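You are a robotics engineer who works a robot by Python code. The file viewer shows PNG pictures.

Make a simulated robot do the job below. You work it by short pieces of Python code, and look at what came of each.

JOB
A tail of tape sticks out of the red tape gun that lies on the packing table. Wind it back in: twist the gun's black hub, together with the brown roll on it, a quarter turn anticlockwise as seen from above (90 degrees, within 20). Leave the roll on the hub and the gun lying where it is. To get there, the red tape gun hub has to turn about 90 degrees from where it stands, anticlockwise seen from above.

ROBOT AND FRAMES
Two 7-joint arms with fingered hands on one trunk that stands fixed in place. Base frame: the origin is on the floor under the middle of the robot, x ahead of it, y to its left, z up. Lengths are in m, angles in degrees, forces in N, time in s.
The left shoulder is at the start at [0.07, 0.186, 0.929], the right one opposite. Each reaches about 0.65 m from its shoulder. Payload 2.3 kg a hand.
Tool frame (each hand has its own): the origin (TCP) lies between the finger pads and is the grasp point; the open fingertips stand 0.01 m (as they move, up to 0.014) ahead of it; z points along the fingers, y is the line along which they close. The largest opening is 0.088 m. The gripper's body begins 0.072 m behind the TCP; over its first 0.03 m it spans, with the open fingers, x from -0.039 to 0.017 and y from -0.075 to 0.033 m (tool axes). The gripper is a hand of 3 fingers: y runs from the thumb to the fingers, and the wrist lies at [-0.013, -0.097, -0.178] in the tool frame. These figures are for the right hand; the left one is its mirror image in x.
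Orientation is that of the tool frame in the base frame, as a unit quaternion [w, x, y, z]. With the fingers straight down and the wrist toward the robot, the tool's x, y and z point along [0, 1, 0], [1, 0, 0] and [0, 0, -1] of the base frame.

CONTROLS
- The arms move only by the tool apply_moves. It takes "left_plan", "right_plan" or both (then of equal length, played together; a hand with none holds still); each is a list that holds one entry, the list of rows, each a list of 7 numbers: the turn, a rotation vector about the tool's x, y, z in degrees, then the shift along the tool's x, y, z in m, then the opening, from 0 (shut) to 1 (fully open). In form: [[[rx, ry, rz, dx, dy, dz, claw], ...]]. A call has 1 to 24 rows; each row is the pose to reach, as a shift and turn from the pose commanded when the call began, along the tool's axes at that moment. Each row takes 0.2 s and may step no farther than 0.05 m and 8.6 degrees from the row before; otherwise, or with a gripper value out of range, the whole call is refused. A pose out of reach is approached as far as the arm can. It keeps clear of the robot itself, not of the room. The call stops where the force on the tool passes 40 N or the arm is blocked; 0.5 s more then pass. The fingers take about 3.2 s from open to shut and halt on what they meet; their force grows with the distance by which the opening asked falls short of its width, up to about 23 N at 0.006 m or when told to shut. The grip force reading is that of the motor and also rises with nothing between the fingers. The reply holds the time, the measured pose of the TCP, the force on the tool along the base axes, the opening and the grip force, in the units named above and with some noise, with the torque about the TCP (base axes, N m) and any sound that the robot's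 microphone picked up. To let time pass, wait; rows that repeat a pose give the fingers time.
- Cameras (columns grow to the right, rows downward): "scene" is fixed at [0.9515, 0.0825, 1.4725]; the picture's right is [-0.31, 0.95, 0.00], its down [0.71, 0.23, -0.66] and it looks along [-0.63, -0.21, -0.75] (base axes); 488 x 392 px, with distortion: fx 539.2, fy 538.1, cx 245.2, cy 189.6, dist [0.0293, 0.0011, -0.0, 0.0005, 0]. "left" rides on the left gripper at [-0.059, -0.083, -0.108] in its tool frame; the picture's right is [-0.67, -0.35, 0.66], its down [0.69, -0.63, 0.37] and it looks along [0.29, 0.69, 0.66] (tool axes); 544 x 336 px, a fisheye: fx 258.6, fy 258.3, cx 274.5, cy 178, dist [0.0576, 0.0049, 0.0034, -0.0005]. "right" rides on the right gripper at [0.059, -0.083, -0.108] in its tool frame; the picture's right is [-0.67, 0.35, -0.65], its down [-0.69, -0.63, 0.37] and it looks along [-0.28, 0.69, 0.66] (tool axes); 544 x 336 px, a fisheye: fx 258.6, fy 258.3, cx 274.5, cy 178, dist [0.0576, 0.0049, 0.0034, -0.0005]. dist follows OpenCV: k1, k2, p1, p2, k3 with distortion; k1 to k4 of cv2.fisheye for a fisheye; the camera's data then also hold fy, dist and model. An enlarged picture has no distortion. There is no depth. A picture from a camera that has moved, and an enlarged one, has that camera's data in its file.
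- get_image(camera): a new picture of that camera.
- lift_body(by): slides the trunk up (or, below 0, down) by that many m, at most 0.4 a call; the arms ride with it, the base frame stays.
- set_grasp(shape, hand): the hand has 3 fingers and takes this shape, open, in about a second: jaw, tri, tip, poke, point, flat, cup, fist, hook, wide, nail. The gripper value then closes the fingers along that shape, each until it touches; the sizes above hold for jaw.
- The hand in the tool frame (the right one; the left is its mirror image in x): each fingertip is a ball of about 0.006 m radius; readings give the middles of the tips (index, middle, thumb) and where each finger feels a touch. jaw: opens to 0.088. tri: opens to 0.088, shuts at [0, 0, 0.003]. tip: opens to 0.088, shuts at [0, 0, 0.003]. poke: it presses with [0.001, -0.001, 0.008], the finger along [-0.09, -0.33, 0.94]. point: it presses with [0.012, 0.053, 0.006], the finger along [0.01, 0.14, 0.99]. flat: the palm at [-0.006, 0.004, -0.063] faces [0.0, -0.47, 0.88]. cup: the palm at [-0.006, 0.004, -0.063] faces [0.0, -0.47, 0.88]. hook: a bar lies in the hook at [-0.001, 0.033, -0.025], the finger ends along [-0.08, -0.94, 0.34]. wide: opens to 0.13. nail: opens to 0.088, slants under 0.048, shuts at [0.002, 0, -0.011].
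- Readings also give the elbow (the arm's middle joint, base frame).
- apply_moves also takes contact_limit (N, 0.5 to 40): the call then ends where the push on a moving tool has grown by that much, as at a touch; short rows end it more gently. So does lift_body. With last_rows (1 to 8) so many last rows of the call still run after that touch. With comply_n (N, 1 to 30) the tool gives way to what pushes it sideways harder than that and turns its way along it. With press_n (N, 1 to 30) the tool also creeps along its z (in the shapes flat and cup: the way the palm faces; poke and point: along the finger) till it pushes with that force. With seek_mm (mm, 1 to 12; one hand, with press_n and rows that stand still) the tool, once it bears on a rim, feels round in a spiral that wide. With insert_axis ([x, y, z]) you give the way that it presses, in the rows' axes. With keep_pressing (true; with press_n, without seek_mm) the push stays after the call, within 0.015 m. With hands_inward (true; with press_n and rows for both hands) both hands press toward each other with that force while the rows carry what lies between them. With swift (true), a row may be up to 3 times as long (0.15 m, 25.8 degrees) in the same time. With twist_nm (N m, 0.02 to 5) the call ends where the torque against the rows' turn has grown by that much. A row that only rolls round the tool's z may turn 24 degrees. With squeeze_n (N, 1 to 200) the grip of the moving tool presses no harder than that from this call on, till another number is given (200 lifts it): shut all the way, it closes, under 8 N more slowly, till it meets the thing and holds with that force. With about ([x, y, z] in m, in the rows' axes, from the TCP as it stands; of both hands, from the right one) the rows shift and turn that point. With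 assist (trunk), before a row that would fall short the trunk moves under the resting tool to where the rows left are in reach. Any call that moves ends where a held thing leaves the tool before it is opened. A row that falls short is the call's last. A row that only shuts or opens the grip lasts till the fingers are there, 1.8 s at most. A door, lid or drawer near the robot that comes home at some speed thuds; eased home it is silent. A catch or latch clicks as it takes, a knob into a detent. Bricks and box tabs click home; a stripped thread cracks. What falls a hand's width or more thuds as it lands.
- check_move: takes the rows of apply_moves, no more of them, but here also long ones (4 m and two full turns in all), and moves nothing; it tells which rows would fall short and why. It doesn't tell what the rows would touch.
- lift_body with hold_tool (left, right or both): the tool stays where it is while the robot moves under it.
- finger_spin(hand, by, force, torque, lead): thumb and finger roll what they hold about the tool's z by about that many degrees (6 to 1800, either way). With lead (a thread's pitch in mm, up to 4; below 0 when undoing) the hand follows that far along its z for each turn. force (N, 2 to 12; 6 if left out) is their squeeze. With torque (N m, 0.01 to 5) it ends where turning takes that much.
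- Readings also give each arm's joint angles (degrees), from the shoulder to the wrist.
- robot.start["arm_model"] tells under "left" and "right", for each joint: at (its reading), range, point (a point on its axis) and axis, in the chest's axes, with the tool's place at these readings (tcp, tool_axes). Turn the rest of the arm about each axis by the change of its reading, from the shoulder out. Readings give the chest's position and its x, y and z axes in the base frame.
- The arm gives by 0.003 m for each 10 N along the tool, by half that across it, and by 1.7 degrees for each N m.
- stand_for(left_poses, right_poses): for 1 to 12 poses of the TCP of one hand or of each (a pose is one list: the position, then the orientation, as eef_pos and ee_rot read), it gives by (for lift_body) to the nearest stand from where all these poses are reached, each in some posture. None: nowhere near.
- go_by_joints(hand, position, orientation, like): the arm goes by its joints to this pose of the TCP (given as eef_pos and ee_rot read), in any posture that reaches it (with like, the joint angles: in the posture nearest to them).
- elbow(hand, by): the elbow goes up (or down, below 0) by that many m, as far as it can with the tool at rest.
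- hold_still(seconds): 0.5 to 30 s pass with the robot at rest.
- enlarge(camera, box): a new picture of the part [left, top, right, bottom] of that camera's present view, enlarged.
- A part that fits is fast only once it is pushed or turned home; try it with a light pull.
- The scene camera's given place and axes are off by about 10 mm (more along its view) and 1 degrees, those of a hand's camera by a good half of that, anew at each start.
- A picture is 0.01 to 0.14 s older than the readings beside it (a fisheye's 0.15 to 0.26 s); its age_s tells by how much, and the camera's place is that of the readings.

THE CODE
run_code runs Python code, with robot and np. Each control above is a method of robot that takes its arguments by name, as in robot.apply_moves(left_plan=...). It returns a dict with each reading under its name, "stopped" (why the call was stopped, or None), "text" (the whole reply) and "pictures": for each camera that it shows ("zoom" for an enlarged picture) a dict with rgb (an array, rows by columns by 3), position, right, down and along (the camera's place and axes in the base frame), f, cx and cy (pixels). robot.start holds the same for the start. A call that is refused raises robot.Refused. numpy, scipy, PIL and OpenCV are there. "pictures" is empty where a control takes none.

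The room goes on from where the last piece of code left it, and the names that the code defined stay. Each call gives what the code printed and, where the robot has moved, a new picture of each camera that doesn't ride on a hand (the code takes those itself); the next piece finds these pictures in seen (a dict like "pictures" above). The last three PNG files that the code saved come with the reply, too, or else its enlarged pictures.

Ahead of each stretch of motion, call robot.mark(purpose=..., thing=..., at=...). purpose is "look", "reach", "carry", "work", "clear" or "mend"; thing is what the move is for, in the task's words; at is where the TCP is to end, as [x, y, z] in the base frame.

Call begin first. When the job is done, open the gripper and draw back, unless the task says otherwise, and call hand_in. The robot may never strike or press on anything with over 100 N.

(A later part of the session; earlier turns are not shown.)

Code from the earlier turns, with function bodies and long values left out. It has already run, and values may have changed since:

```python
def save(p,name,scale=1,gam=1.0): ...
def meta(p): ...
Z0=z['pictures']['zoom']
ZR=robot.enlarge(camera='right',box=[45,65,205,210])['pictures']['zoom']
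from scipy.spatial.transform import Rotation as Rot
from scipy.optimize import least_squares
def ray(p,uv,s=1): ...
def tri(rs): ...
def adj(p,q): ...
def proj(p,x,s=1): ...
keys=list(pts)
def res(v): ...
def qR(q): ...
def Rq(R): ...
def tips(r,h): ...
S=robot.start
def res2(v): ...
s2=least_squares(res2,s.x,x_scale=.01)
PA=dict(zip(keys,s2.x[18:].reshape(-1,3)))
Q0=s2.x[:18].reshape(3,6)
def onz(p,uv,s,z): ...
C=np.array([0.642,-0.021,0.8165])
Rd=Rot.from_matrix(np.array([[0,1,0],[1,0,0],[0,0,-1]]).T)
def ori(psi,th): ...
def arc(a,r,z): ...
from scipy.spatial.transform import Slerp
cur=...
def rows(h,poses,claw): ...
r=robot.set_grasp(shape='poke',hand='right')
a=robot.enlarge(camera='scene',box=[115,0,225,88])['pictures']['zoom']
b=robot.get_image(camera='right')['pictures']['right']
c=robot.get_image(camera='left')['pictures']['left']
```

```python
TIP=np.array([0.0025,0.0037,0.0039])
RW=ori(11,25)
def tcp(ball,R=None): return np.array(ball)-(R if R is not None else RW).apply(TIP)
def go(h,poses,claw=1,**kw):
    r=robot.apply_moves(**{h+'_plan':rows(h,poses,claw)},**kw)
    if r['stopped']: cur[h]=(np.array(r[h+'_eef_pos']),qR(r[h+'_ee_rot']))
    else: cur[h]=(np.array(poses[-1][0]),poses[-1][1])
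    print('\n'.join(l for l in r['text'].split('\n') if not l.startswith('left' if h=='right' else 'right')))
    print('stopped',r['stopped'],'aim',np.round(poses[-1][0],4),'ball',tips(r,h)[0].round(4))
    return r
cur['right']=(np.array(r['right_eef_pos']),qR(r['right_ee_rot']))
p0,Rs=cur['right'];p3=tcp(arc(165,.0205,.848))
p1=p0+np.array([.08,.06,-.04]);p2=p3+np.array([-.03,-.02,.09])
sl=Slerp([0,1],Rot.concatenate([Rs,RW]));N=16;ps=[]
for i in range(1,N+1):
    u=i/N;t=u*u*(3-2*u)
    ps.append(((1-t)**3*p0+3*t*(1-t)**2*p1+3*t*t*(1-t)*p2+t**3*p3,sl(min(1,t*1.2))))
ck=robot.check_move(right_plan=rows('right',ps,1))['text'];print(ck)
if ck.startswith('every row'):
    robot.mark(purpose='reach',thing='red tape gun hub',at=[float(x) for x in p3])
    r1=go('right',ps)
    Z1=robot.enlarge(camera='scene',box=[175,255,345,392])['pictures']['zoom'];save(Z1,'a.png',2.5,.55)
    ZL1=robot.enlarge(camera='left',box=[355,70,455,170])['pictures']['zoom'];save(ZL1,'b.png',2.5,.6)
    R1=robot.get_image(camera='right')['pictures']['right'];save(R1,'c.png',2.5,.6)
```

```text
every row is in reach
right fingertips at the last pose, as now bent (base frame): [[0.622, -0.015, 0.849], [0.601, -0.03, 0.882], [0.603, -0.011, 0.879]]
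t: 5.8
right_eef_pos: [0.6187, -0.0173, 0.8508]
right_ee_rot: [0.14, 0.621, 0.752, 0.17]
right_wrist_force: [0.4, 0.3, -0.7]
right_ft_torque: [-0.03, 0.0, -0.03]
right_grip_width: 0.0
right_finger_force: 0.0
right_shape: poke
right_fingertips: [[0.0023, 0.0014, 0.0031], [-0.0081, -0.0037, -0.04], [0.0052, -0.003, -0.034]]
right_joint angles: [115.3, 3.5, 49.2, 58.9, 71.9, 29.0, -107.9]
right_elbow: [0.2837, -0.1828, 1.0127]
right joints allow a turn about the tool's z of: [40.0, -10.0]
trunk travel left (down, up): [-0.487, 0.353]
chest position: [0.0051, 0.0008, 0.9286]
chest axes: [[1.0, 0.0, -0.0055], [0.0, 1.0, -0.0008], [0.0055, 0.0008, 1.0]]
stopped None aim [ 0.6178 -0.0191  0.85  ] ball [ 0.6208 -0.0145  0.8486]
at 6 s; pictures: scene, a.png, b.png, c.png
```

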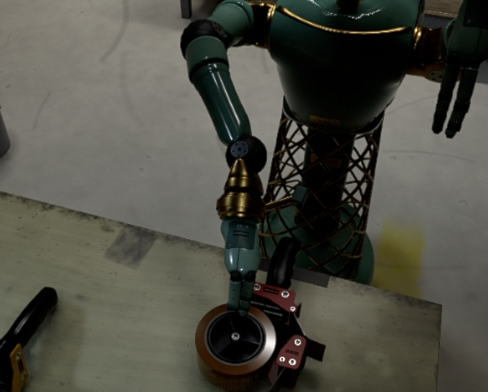

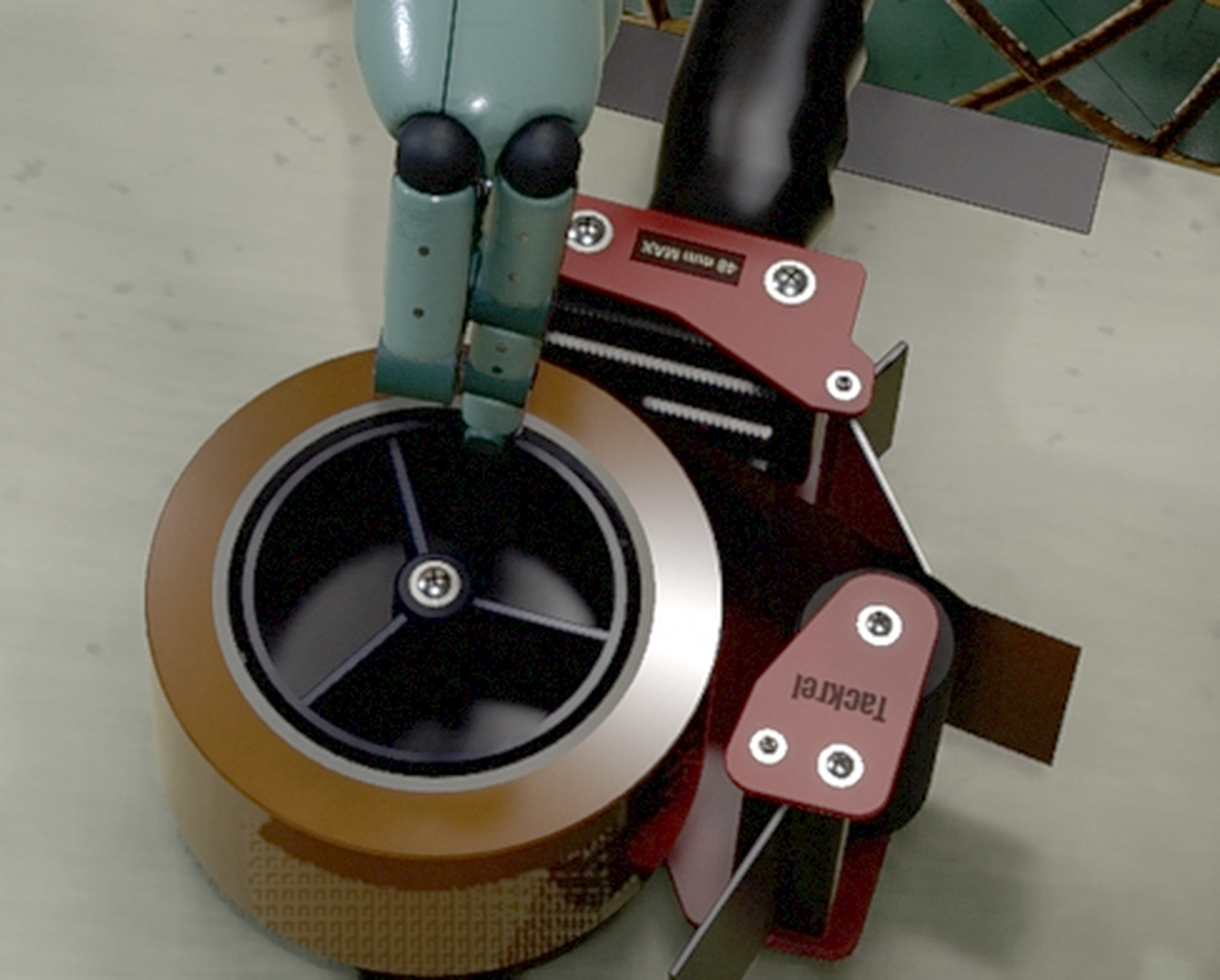

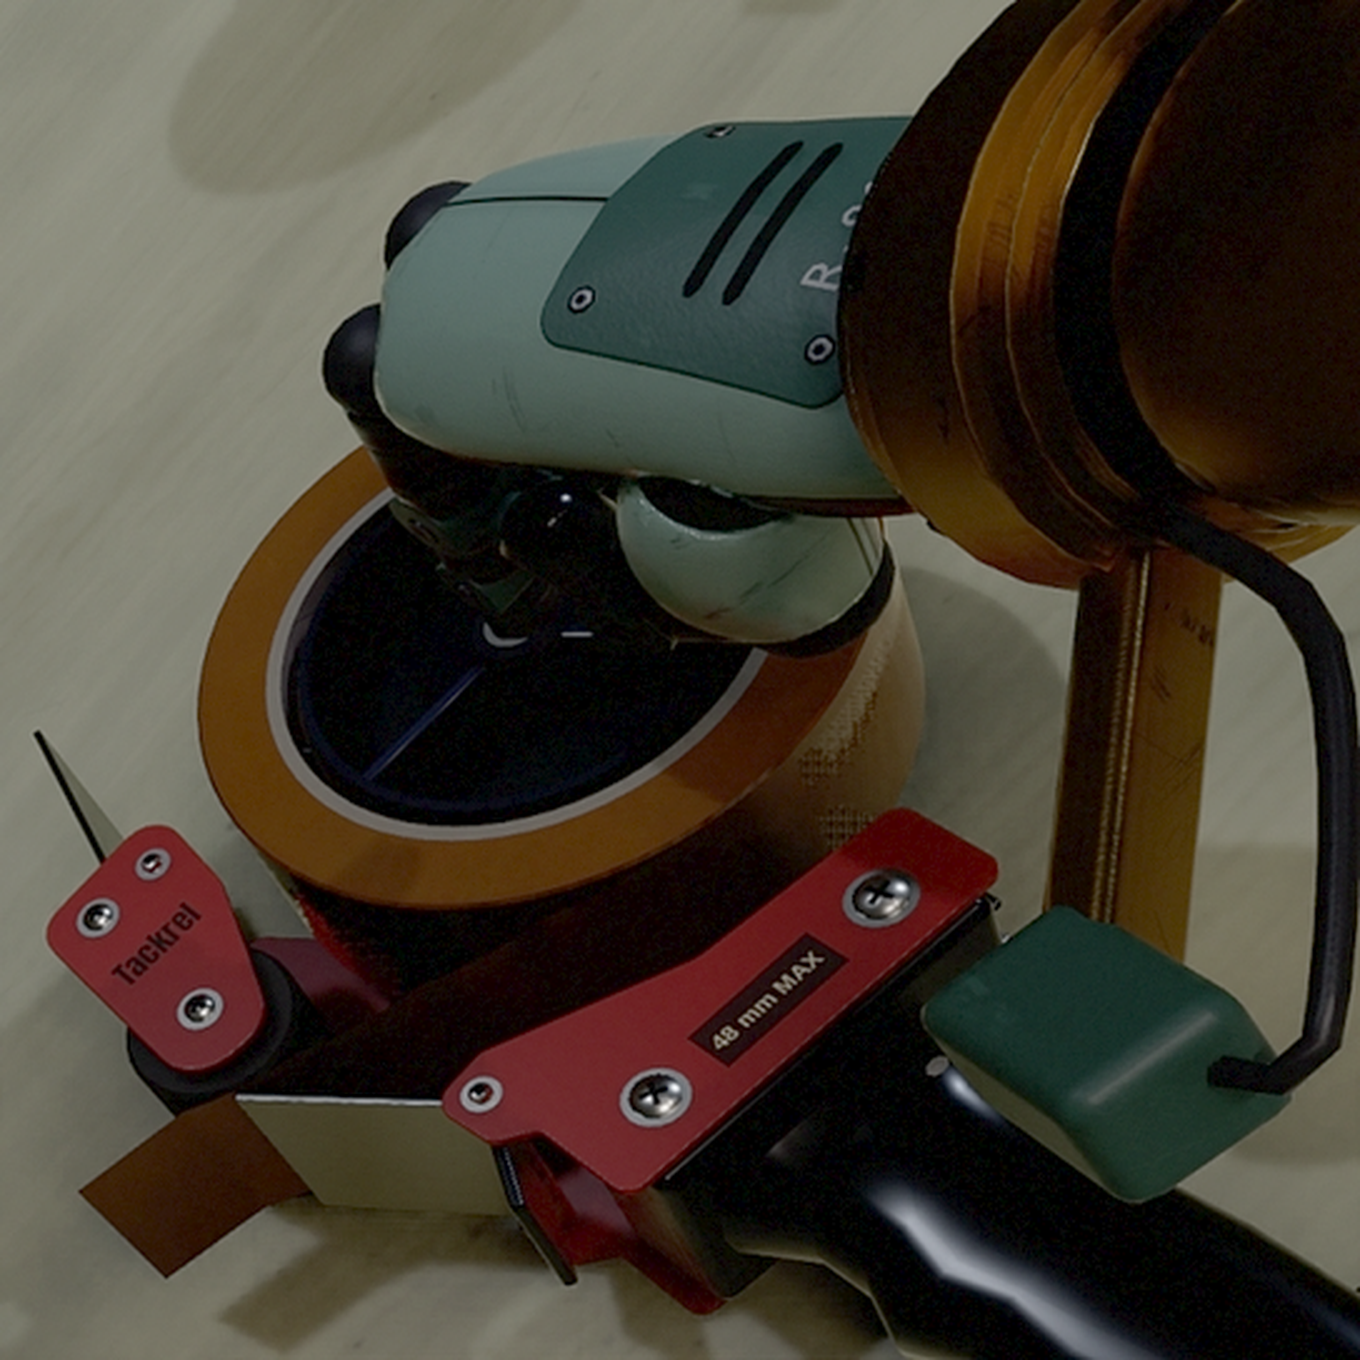

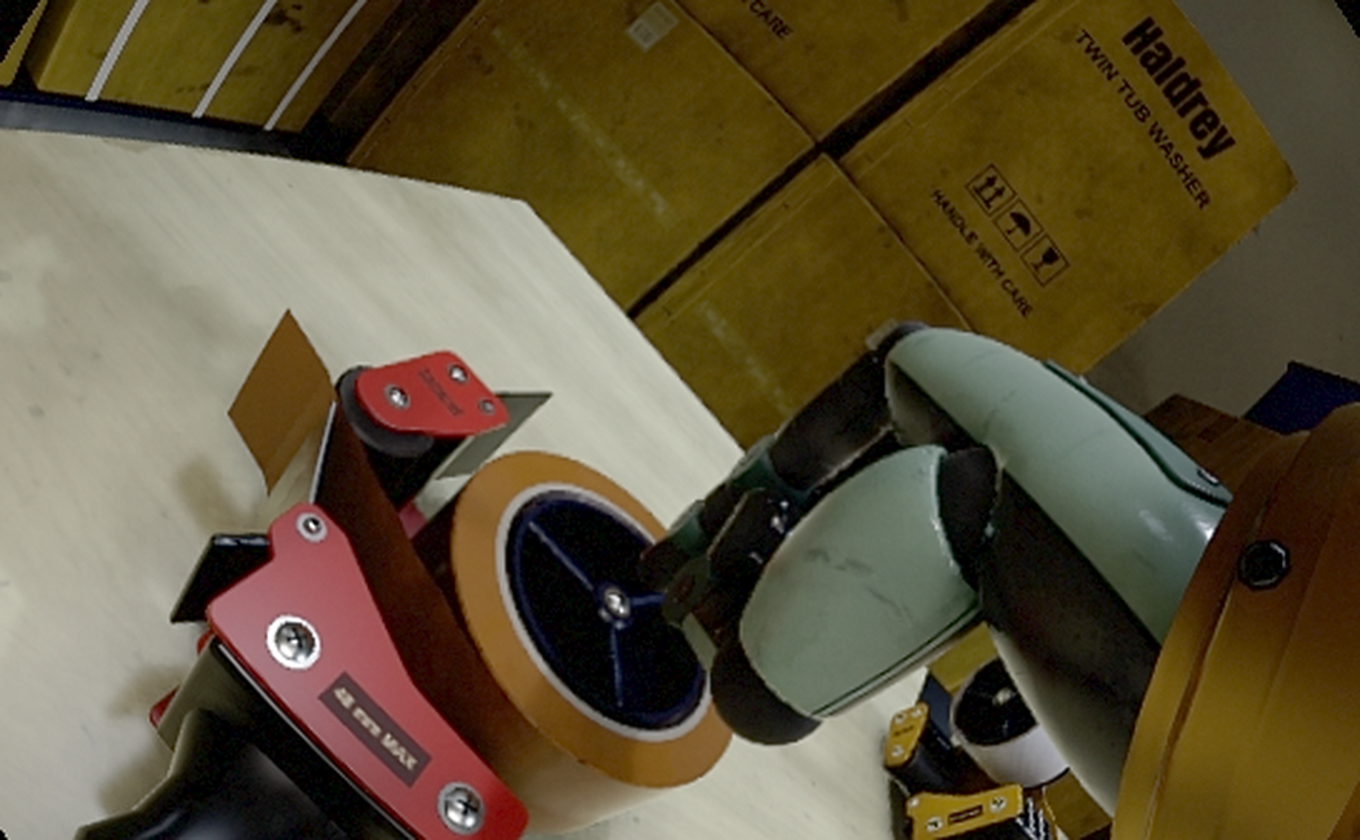

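```python
g=robot.enlarge(camera='right',box=[95,125,325,336]);ZR1=g['pictures']['zoom'];save(ZR1,'c.png',2.5,.5)
print(meta(ZR1));print(g.get('right_eef_pos'),g.get('right_fingertips'))
print(proj(ZR1,tips(r1,'right'),2.5),proj(adj(Z1,Q0[0]),tips(r1,'right'),2.5))
for k in keys[:9]:print(k,proj(ZR1,PA[k],2.5).round())
```

```text
{'position': array([0.4869, 0.0158, 0.9125]), 'right': array([ 0.1629, -0.6514,  0.741 ]), 'down': array([-0.2726, -0.7515, -0.6008]), 'along': array([ 0.9483, -0.1041, -0.3   ]), 'f': 480.8, 'cx': 437.7, 'cy': 136.5, 'age_s': 0.218}
None None
[[1048.60676087  540.76178518]
 [1370.94256784  534.67529916]
 [1244.14421833  460.18484841]] [[502.94077927 414.4044688 ]
 [459.41785148 190.97532268]
 [531.45058318 228.70986418]]
hub [960. 621.]
s1 [ 626. 1075.]
s2 [267. 733.]
s3 [325. 487.]
s4 [523. 226.]
s5 [650. 187.]
s6 [710. 251.]
spA [967. 837.]
spB [796. 472.]
at 6 s; pictures: c.png
```

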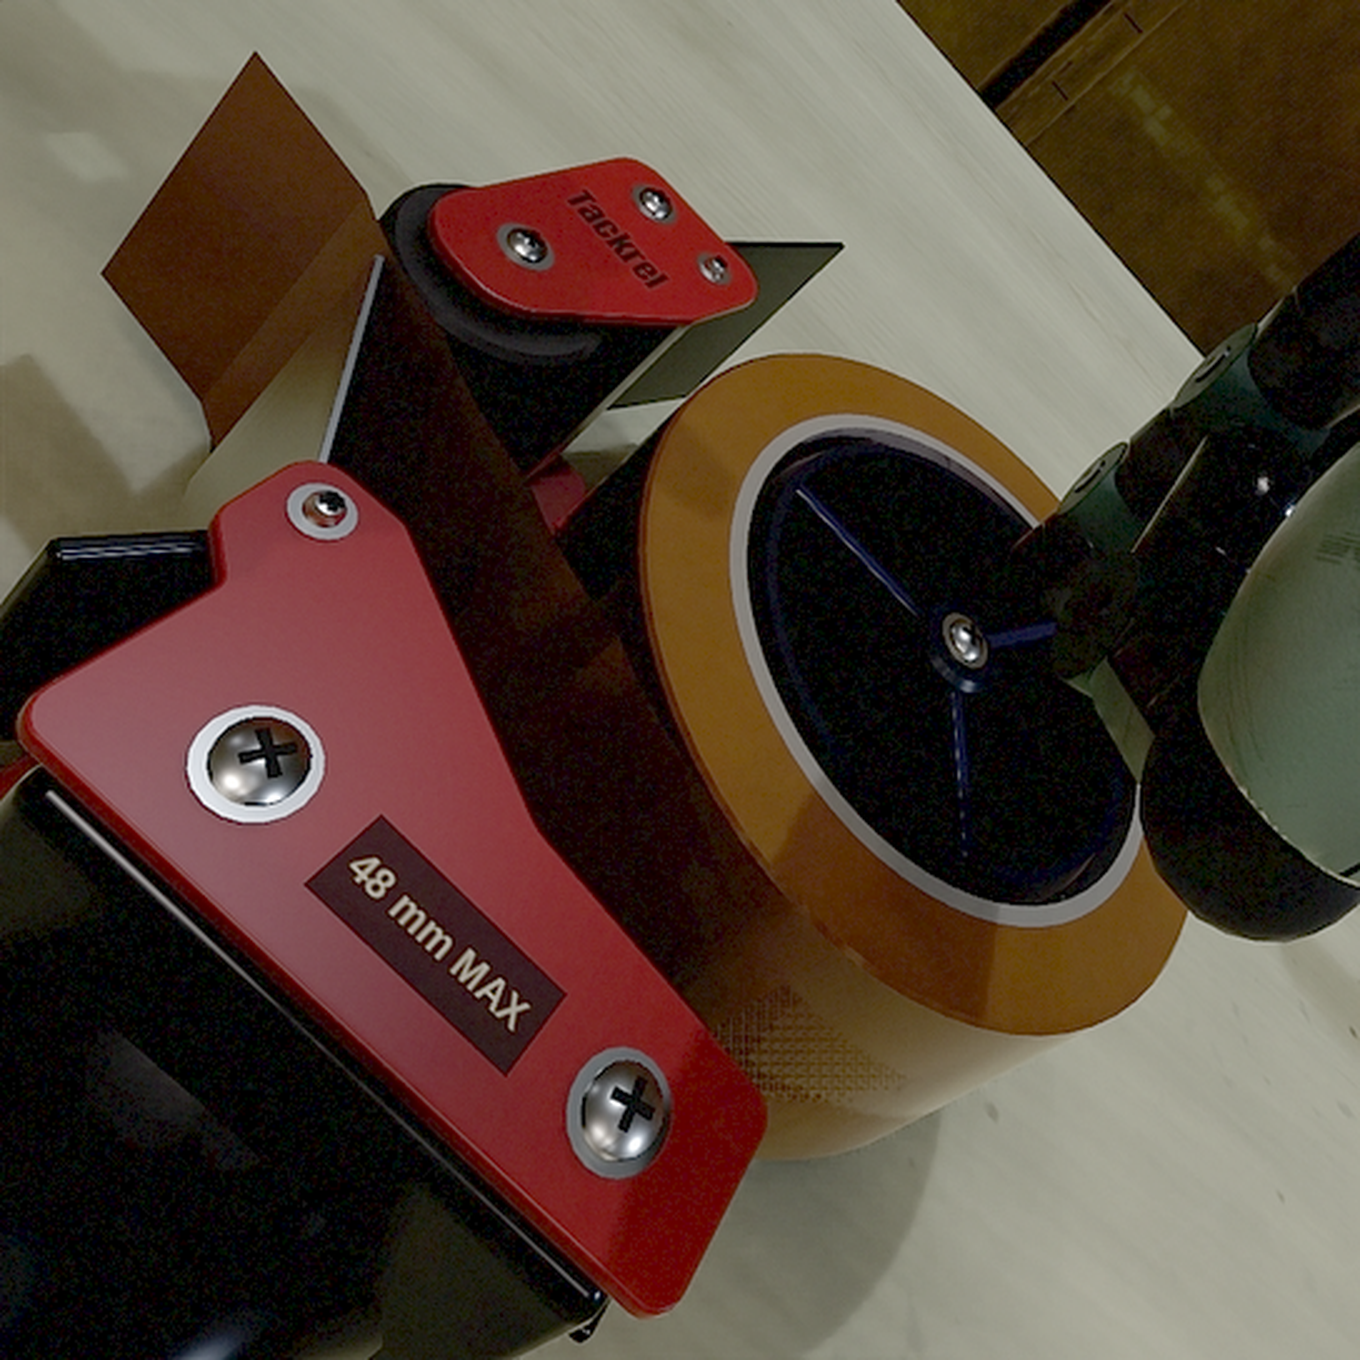

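```python
o1={'hub':(964,641),'s1':(619,1112),'s2':(256,764),'s3':(322,511),'s4':(525,247),'s5':(654,204),'s6':(714,269),'spA':(966,866),'spB':(797,489),'tail':(255,52),'tailb':(102,273)}
def M(p): return np.array([p['right'],p['down'],p['along']]).T
def carry(q,pfrom,pto):
    T=M(pto)@M(pfrom).T;return np.r_[T@q[:3],T@q[3:]]
B1=tips(r1,'right')[0]
def res3(w):
    v=w[:-6];e=w[-6:]
    r=list(res2(v));X=dict(zip(keys,v[18:].reshape(-1,3)))
    c=adj(ZR1,carry(v[12:18],ZR,ZR1)+e)
    for k in o1:r+=list((proj(c,X[k],2.5)-o1[k])/3)
    r+=list(e[:3]/.0005)+list(e[3:]/.002)
    r+=list((proj(adj(Z1,v[:6]),B1,2.5)-(491,420))/4)
    r+=list((proj(c,B1,2.5)-(1052,565))/10)
    return np.array(r)
s3=least_squares(res3,np.r_[s2.x,np.zeros(6)],x_scale=.01)
print(s3.cost,s3.x[:18].reshape(3,6).round(4),res3(s3.x)[-42:].round(1))
PA=dict(zip(keys,s3.x[18:-6].reshape(-1,3)));Q0=s3.x[:18].reshape(3,6)
for k in keys:print(k,PA[k].round(4))
cov=np.linalg.inv(s3.jac.T@s3.jac);print('sd hub',np.sqrt(np.diag(cov))[18:21])
print((PA['spA']+PA['spB']+PA['spC'])/3)
```

```text
32.5793845163888 [[ 0.0034  0.0042  0.0023  0.0028  0.0098 -0.017 ]
 [-0.0024 -0.0051  0.002  -0.005   0.0008 -0.0001]
 [ 0.0017  0.0007  0.0016  0.0075  0.0035  0.0088]] [-1.8 -1.5 -0.2  0.3 -0.5 -0.1  1.1  0.4 -0.3  0.1 -0.4  0.2 -0.  -0.2
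  0.3 -0.1 -0.1  0.2 -0.2 -0.3 -0.2  0.1 -0.3  0.1  0.2 -0.8  0.3  0.7
 -0.2  0.9 -0.1 -0.7  0.6  0.4 -0.4 -0.   0.2  0.5  1.2  0.3  0.2  0.3]
hub [ 0.6402 -0.0199  0.82  ]
s1 [ 0.5584 -0.0146  0.8169]
s2 [0.5576 0.0262 0.8167]
s3 [0.5772 0.0415 0.8179]
s4 [0.6245 0.0596 0.821 ]
s5 [0.6536 0.0592 0.8227]
s6 [0.6538 0.0462 0.8228]
spA [ 0.613  -0.0368  0.8156]
spB [0.6394 0.0127 0.8169]
spC [ 0.6691 -0.0358  0.819 ]
t1 [ 0.4931 -0.0494  0.7604]
t2 [0.493  0.0789 0.7603]
t3 [0.4701 0.079  0.7602]
t4 [ 0.4698 -0.0497  0.7599]
tail [0.6162 0.0952 0.8169]
tailb [0.6188 0.0952 0.7742]
sd hub [0.00079847 0.00058199 0.00108366]
[ 0.64050683 -0.01998793  0.81718825]
at 6 s; pictures: none, as the robot has not moved
```

```python
C=np.array([0.6405,-0.020,0.817]);TIP=np.array(r1['right_fingertips'][0])
cur['right']=(np.array(r1['right_eef_pos']),RW)
def dial(a,r=.023,depth=.006):
    p=arc(a,r,0);p[2]=C[2]+.06*(p[0]-C[0])-depth;return p
bs=[arc(167,.0205,.840),arc(169,.021,.831),arc(171,.021,.822),arc(173,.0215,.814),dial(177,.022),dial(185),dial(193),dial(201),dial(209)]
ps=[(tcp(b),RW) for b in bs]
robot.mark(purpose='work',thing='red tape gun hub',at=[float(x) for x in ps[-1][0]])
r2=go('right',ps,contact_limit=4)
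def look():
    a=robot.enlarge(camera='scene',box=[175,255,345,392])['pictures']['zoom'];save(a,'a.png',2.5,.55)
    b=robot.enlarge(camera='right',box=[125,110,335,320])['pictures']['zoom'];save(b,'b.png',2,.5)
    return a,b
Z2,ZR2=look()
```

```text
t: 7.8
right_eef_pos: [0.616, -0.0228, 0.8248]
right_ee_rot: [0.139, 0.621, 0.753, 0.169]
right_wrist_force: [0.4, -1.0, 1.5]
right_ft_torque: [-0.01, -0.01, -0.01]
right_grip_width: 0.0
right_finger_force: 0.1
right_shape: poke
right_fingertips: [[0.0023, 0.0014, 0.0031], [-0.0081, -0.0037, -0.04], [0.0052, -0.003, -0.034]]
right_touch: [[0.0034, 0.0023, 0.0081], -, -]
right_joint angles: [112.9, 4.1, 47.4, 61.1, 63.4, 27.7, -99.1]
right_elbow: [0.288, -0.1858, 1.0058]
right joints allow a turn about the tool's z of: [40.0, -10.0]
trunk travel left (down, up): [-0.487, 0.353]
chest position: [0.0047, 0.0009, 0.9286]
chest axes: [[1.0, 0.0, -0.005], [0.0, 1.0, -0.0008], [0.005, 0.0008, 1.0]]
stopped in row 4 (right hand): the force on the tool changed by as much as was asked; the commanded pose now lies on the row's line, as far along as the tool got
stopped stopped in row 4 (right hand): the force on the tool changed by as much as was asked; the commanded pose now lies on the row's line, as far along as the tool got aim [ 0.6183 -0.0339  0.812 ] ball [ 0.6181 -0.02    0.8226]
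at 8 s; pictures: scene, a.png, b.png
```

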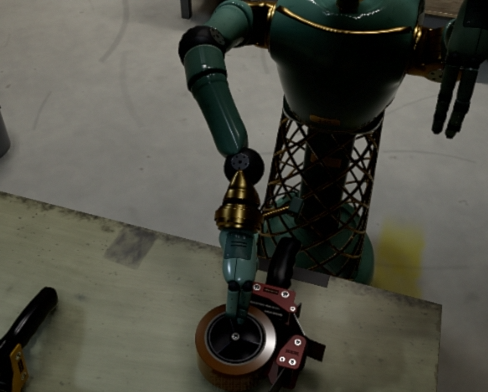

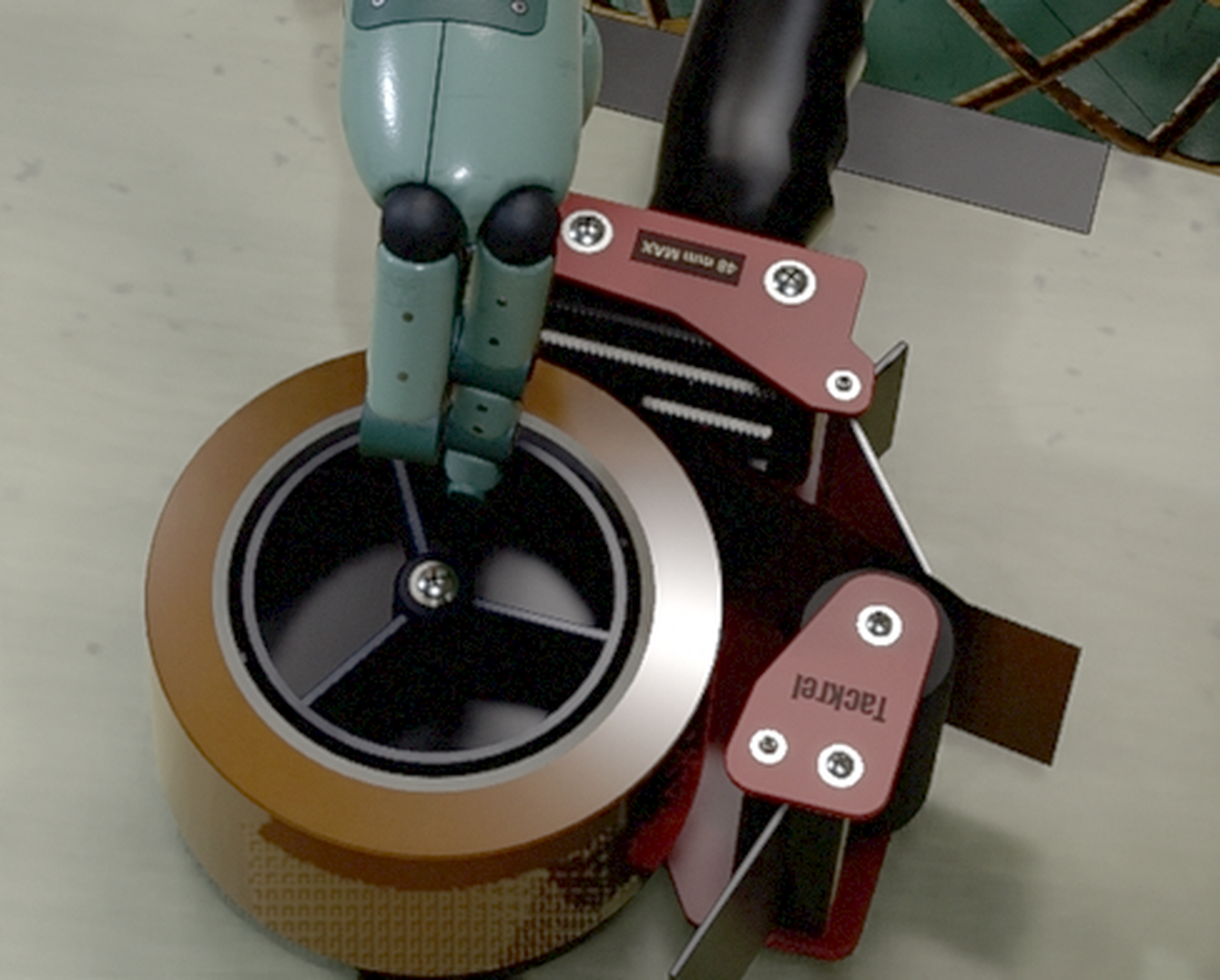

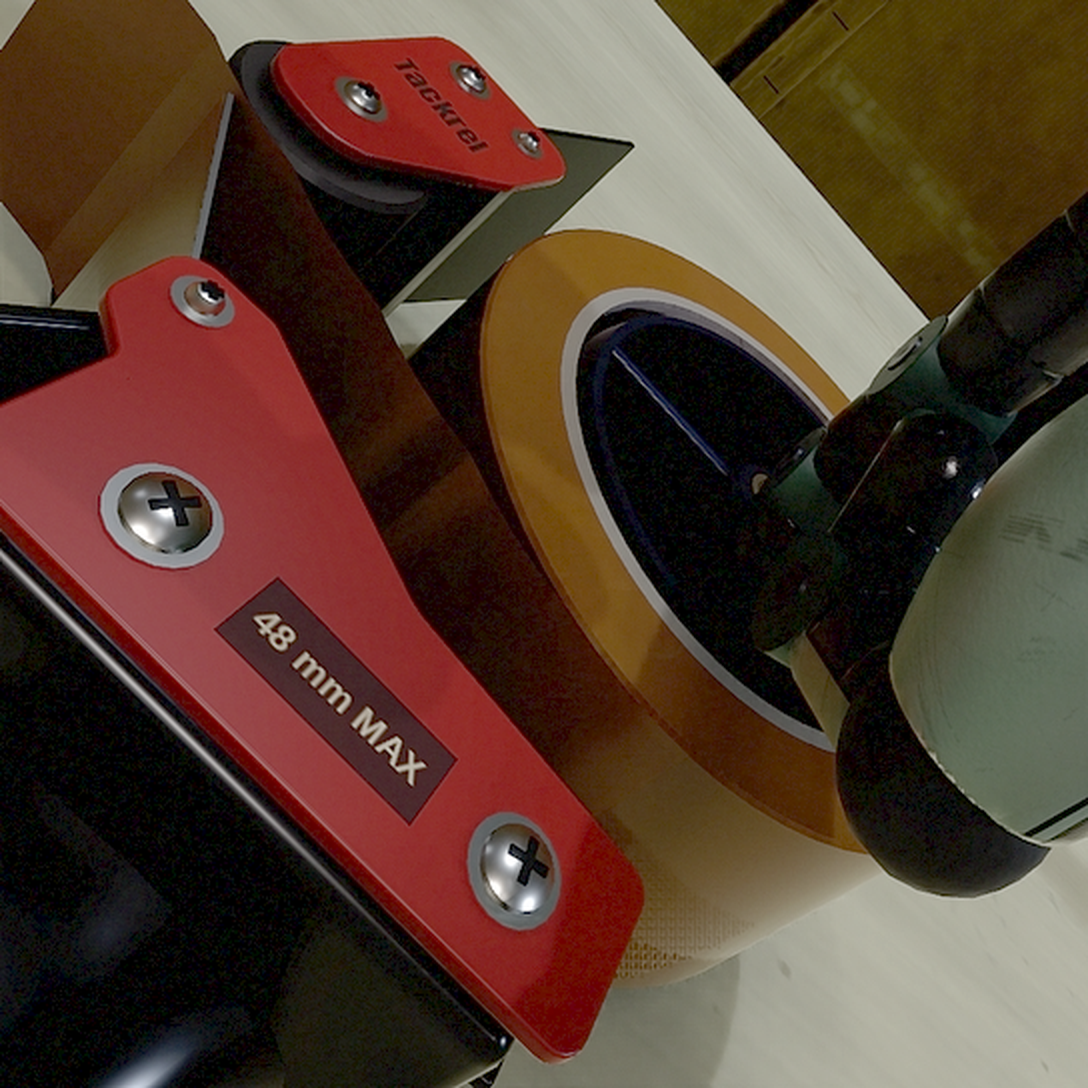

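```python
cur['right']=(np.array(r2['right_eef_pos']),RW)
pc=cur['right'][0]
ps=[(pc+dial(a,.021)-dial(178,.021),RW) for a in(178,179,183,189,196,203,210,215,218)]
robot.mark(purpose='work',thing='red tape gun hub',at=[float(x) for x in ps[-1][0]])
r3=go('right',ps,press_n=4)
Z3,ZR3=look()
```

```text
t: 9.9
right_eef_pos: [0.6206, -0.0341, 0.8253]
right_ee_rot: [0.138, 0.62, 0.753, 0.171]
right_wrist_force: [-0.3, 1.7, 6.2]
right_ft_torque: [0.03, -0.02, 0.01]
right_grip_width: 0.0
right_finger_force: 0.1
right_shape: poke
right_fingertips: [[0.0022, 0.0008, 0.0023], [-0.0081, -0.0037, -0.04], [0.0052, -0.003, -0.034]]
right_touch: [[0.0043, 0.0025, 0.0095], -, -]
right_joint angles: [112.7, 5.8, 46.7, 60.6, 64.4, 25.7, -101.2]
right_elbow: [0.2896, -0.19, 1.0034]
right joints allow a turn about the tool's z of: [50.0, -10.0]
trunk travel left (down, up): [-0.487, 0.353]
chest position: [0.0039, 0.002, 0.9304]
chest axes: [[1.0, 0.0001, -0.0036], [-0.0001, 1.0, -0.0015], [0.0036, 0.0015, 1.0]]
stopped None aim [ 0.6204 -0.0365  0.8251] ball [ 0.6219 -0.0316  0.8236]
at 10 s; pictures: scene, a.png, b.png
```

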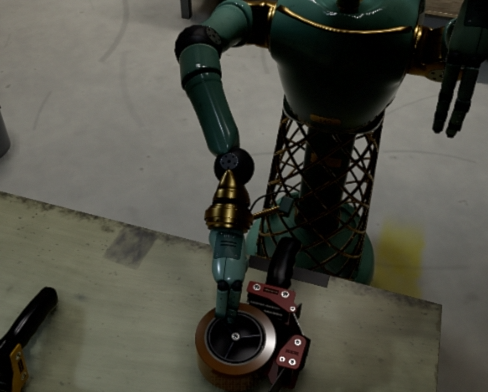

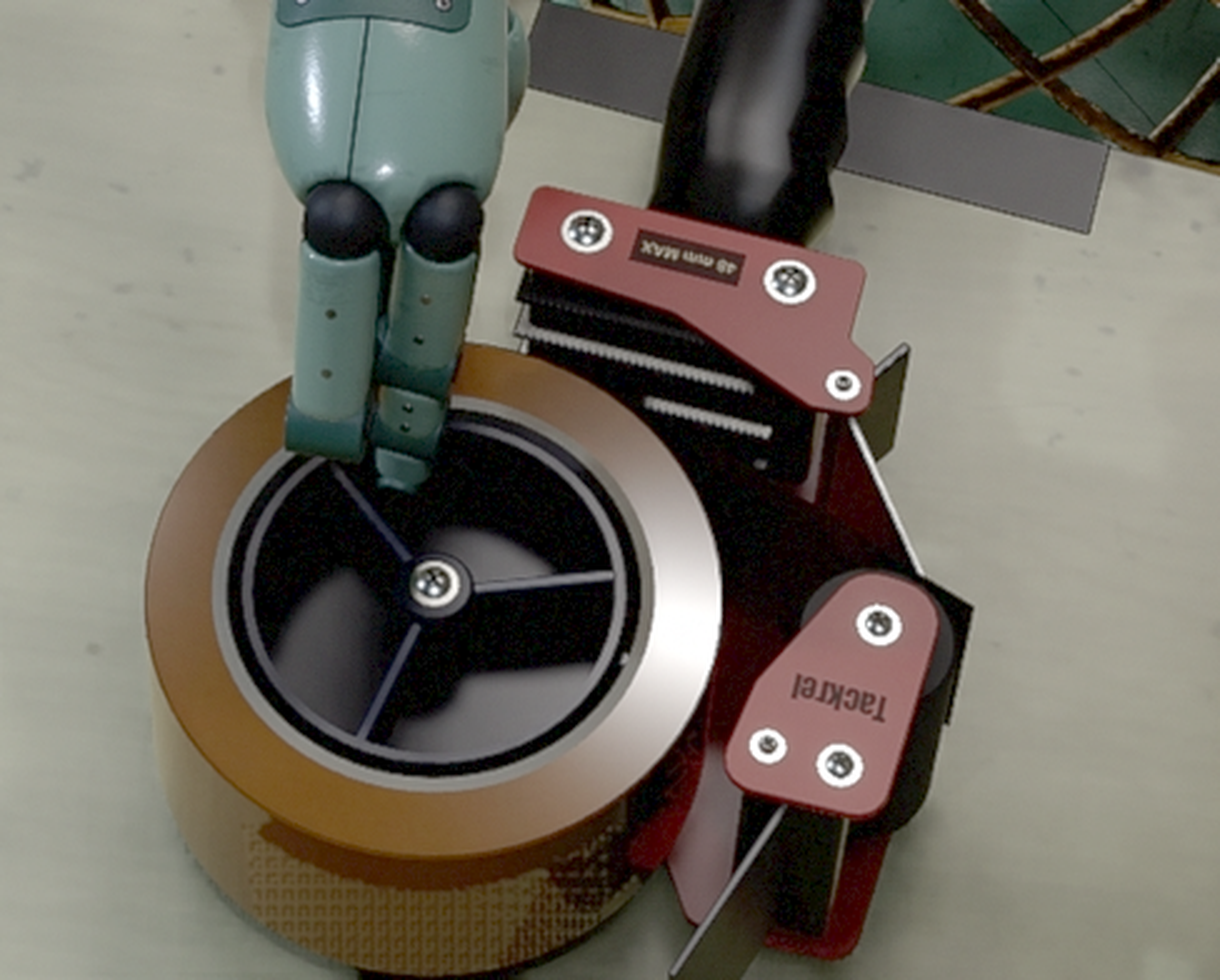

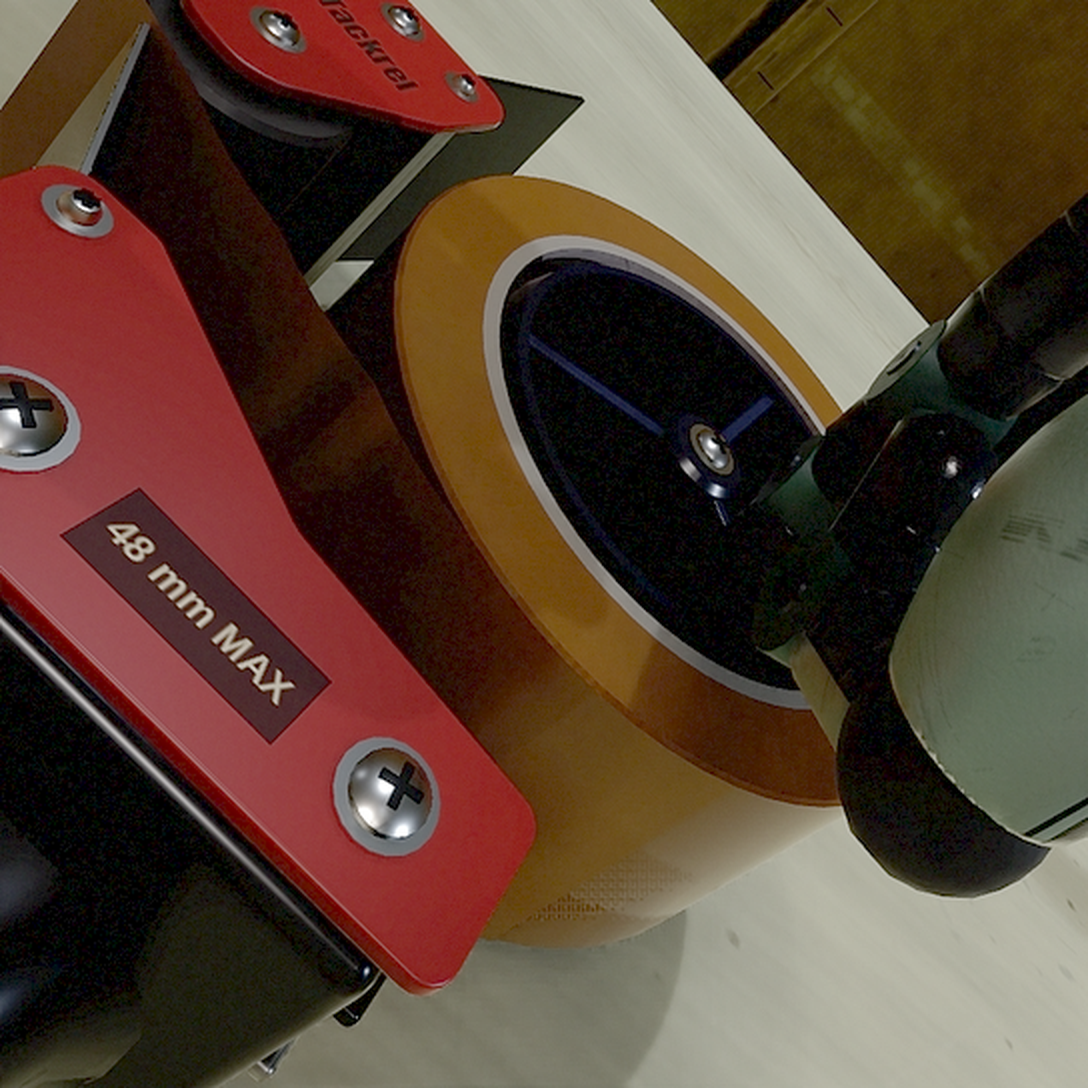

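```python
from scipy.ndimage import map_coordinates,gaussian_filter1d
def spoke(Z,off=(0,0)):
    c=adj(Z,Q0[0]);g=(np.asarray(Z['rgb']).astype(float).mean(2)/255)**.5
    A=np.arange(0,360,.5);prof=[]
    for rr in np.arange(.014,.031,.001):
        X=np.array([dial(a,rr,0) for a in A]);uv=proj(c,X)+off
        v=map_coordinates(g,[uv[:,1],uv[:,0]],order=1)
        n=int(round(np.degrees(.002/rr)*2))
        prof.append(v-np.maximum(np.roll(v,n),np.roll(v,-n)))
    p=gaussian_filter1d(np.mean(np.clip(prof,0,1),0),2,mode='wrap');f=p.reshape(3,-1).sum(0)
    return A[f.argmax()],round(f.max(),3)
print([spoke(z) for z in(Z0,Z1,Z2,Z3)])
cur['right']=(np.array(r3['right_eef_pos']),RW);pc=cur['right'][0]
ps=[(pc+dial(a,.021)-dial(215,.021),RW) for a in(217,222,228,235,242,248,253,255)]
robot.mark(purpose='work',thing='red tape gun hub',at=[float(x) for x in ps[-1][0]])
r4=go('right',ps,press_n=4.5)
Z4,ZR4=look();print(spoke(Z4))
```

```text
[(np.float64(92.0), np.float64(0.444)), (np.float64(92.0), np.float64(0.432)), (np.float64(92.0), np.float64(0.326)), (np.float64(114.0), np.float64(0.62))]
t: 11.8
right_eef_pos: [0.6306, -0.0437, 0.8264]
right_ee_rot: [0.138, 0.62, 0.753, 0.171]
right_wrist_force: [-1.7, 1.7, 4.6]
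right_ft_torque: [0.04, 0.0, 0.03]
right_grip_width: 0.0
right_finger_force: 0.0
right_shape: poke
right_fingertips: [[0.0022, 0.0008, 0.0023], [-0.0081, -0.0037, -0.04], [0.0052, -0.003, -0.034]]
right_touch: [[0.0039, 0.0019, 0.0087], -, -]
right_joint angles: [110.7, 5.2, 46.4, 54.3, 72.2, 23.2, -110.4]
right_elbow: [0.29, -0.1864, 0.9961]
right joints allow a turn about the tool's z of: [40.0, 0.0]
trunk travel left (down, up): [-0.487, 0.353]
chest position: [0.0038, 0.0015, 0.9304]
chest axes: [[1.0, -0.0001, -0.0034], [0.0001, 1.0, -0.001], [0.0034, 0.001, 1.0]]
stopped None aim [ 0.6324 -0.0423  0.826 ] ball [ 0.6319 -0.0412  0.8247]
(np.float64(114.0), np.float64(0.492))
at 12 s; pictures: scene, a.png, b.png
```

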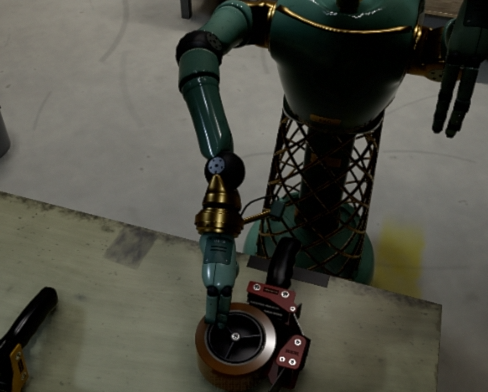

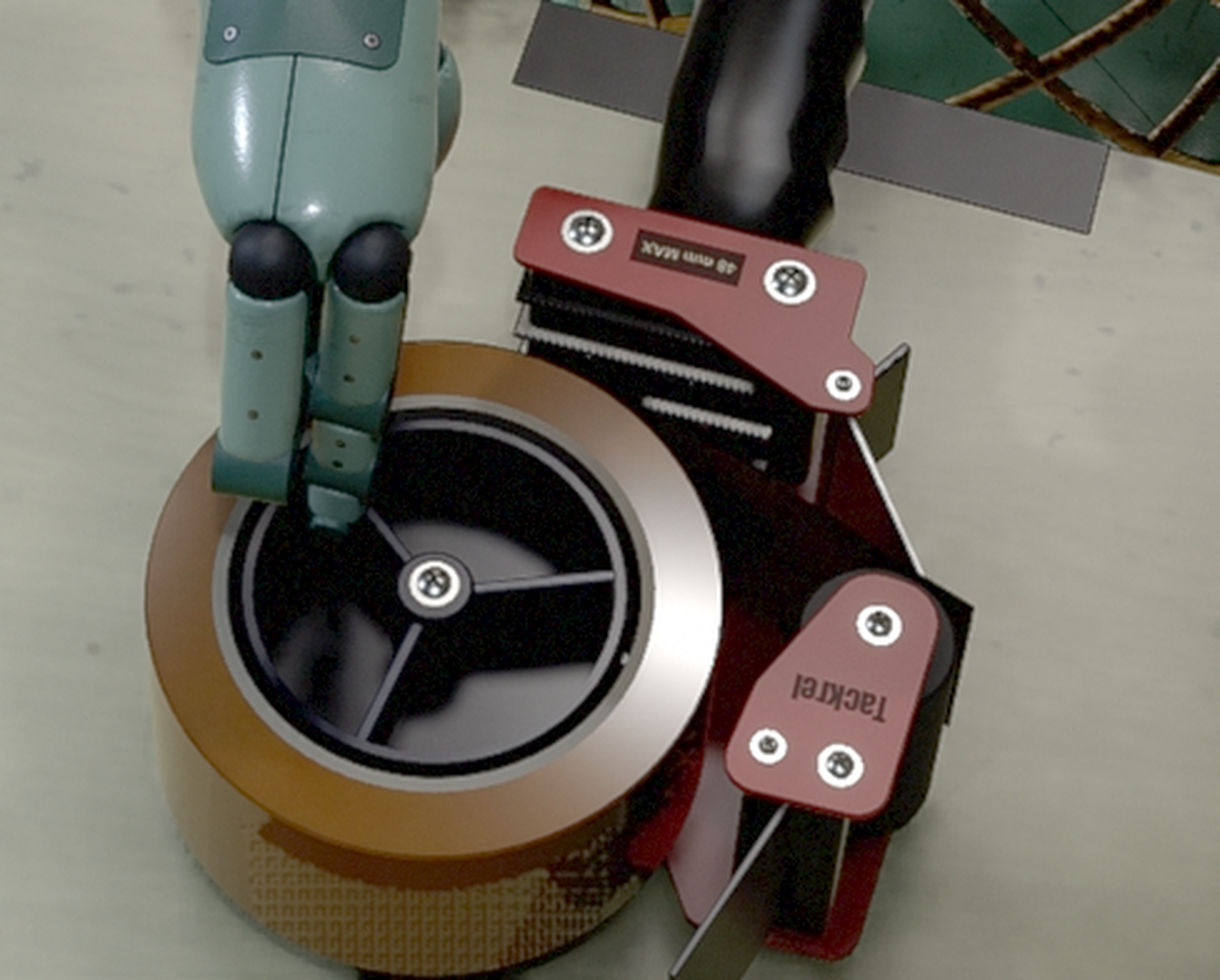

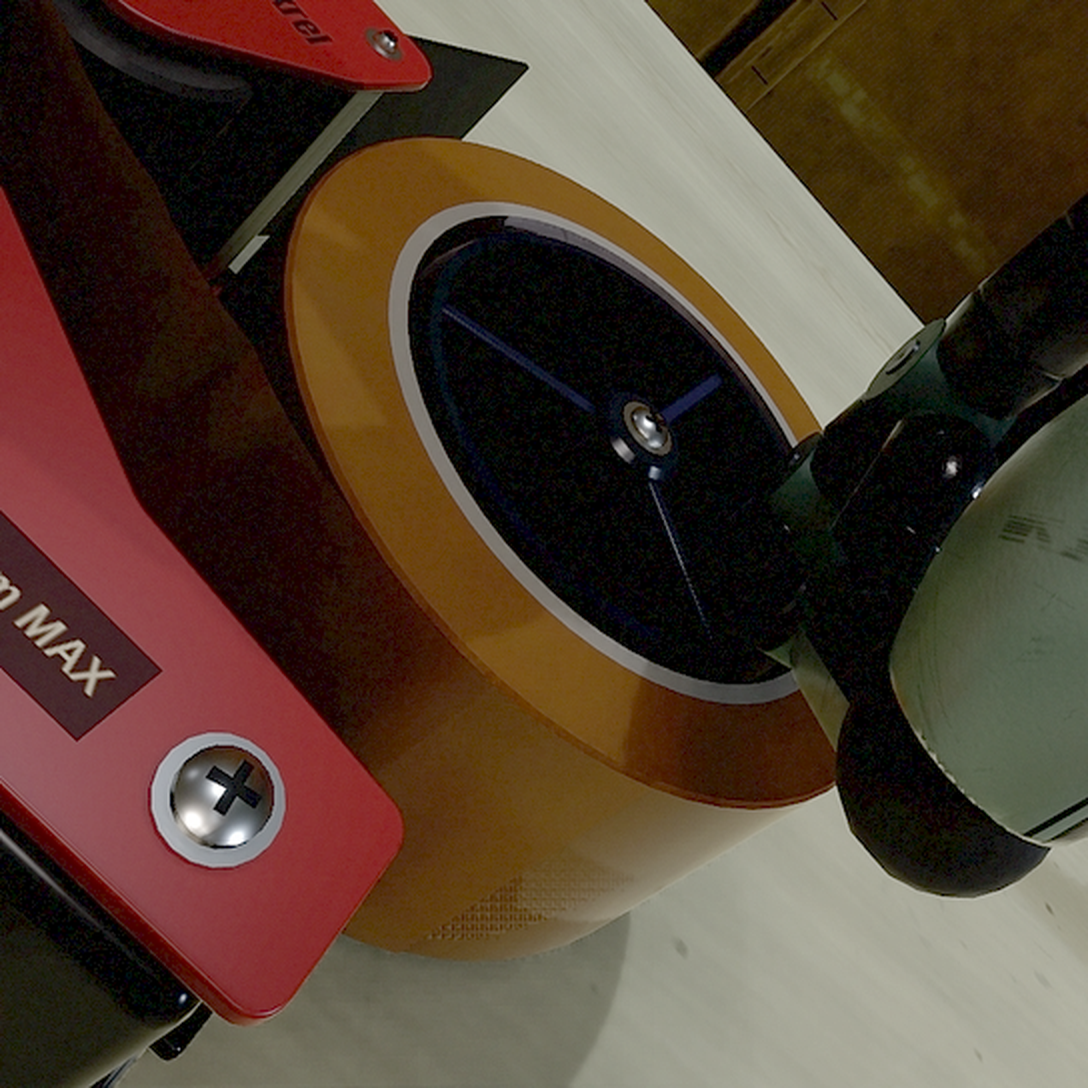

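```python
cur['right']=(np.array(r4['right_eef_pos'])+[.0005,-.0005,-.001],RW)
RW2=ori(11,33);OFF=np.array([.002,.001,0])
def ball(a,h,r=.029): return dial(a,r,-.0075-h)-OFF
b0=tips(r4,'right')[0];b1=ball(126,0);print(b0,b1)
ps=[]
for t,h in[(0,.004),(.08,.009),(.3,.012),(.6,.012),(.87,.009),(.98,.004),(1,.001)]:
    R=ori(11,25+8*t);ps.append((tcp(b0+(b1-b0)*t+[0,0,h],R),R))
robot.mark(purpose='mend',thing='red tape gun hub',at=[float(x) for x in ps[-1][0]])
r5=go('right',ps)
Z5,ZR5=look();print(spoke(Z5))
```

```text
[ 0.63185113 -0.04120456  0.82467447] [0.62145423 0.00246149 0.82347725]
t: 14.0
right_eef_pos: [0.6214, 0.0, 0.825]
right_ee_rot: [0.181, 0.61, 0.74, 0.22]
right_wrist_force: [-1.0, -0.4, 2.3]
right_ft_torque: [0.03, 0.0, 0.03]
right_grip_width: 0.0
right_finger_force: 0.0
right_shape: poke
right_fingertips: [[0.0017, 0.0012, 0.0035], [-0.0081, -0.0037, -0.04], [0.0052, -0.003, -0.034]]
right_touch: [[0.0018, -0.0013, 0.0058], -, -]
right_joint angles: [109.5, 2.3, 49.3, 63.1, 39.3, 32.2, -78.2]
right_elbow: [0.2933, -0.1786, 0.9912]
right joints allow a turn about the tool's z of: [50.0, -50.0]
trunk travel left (down, up): [-0.487, 0.353]
chest position: [0.005, 0.0006, 0.9303]
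chest axes: [[1.0, 0.0, -0.0049], [0.0, 1.0, -0.0009], [0.0049, 0.0009, 1.0]]
stopped None aim [ 6.191e-01 -3.000e-04  8.263e-01] ball [0.6239 0.0022 0.8227]
(np.float64(114.0), np.float64(0.643))
at 14 s; pictures: scene, a.png, b.png
```

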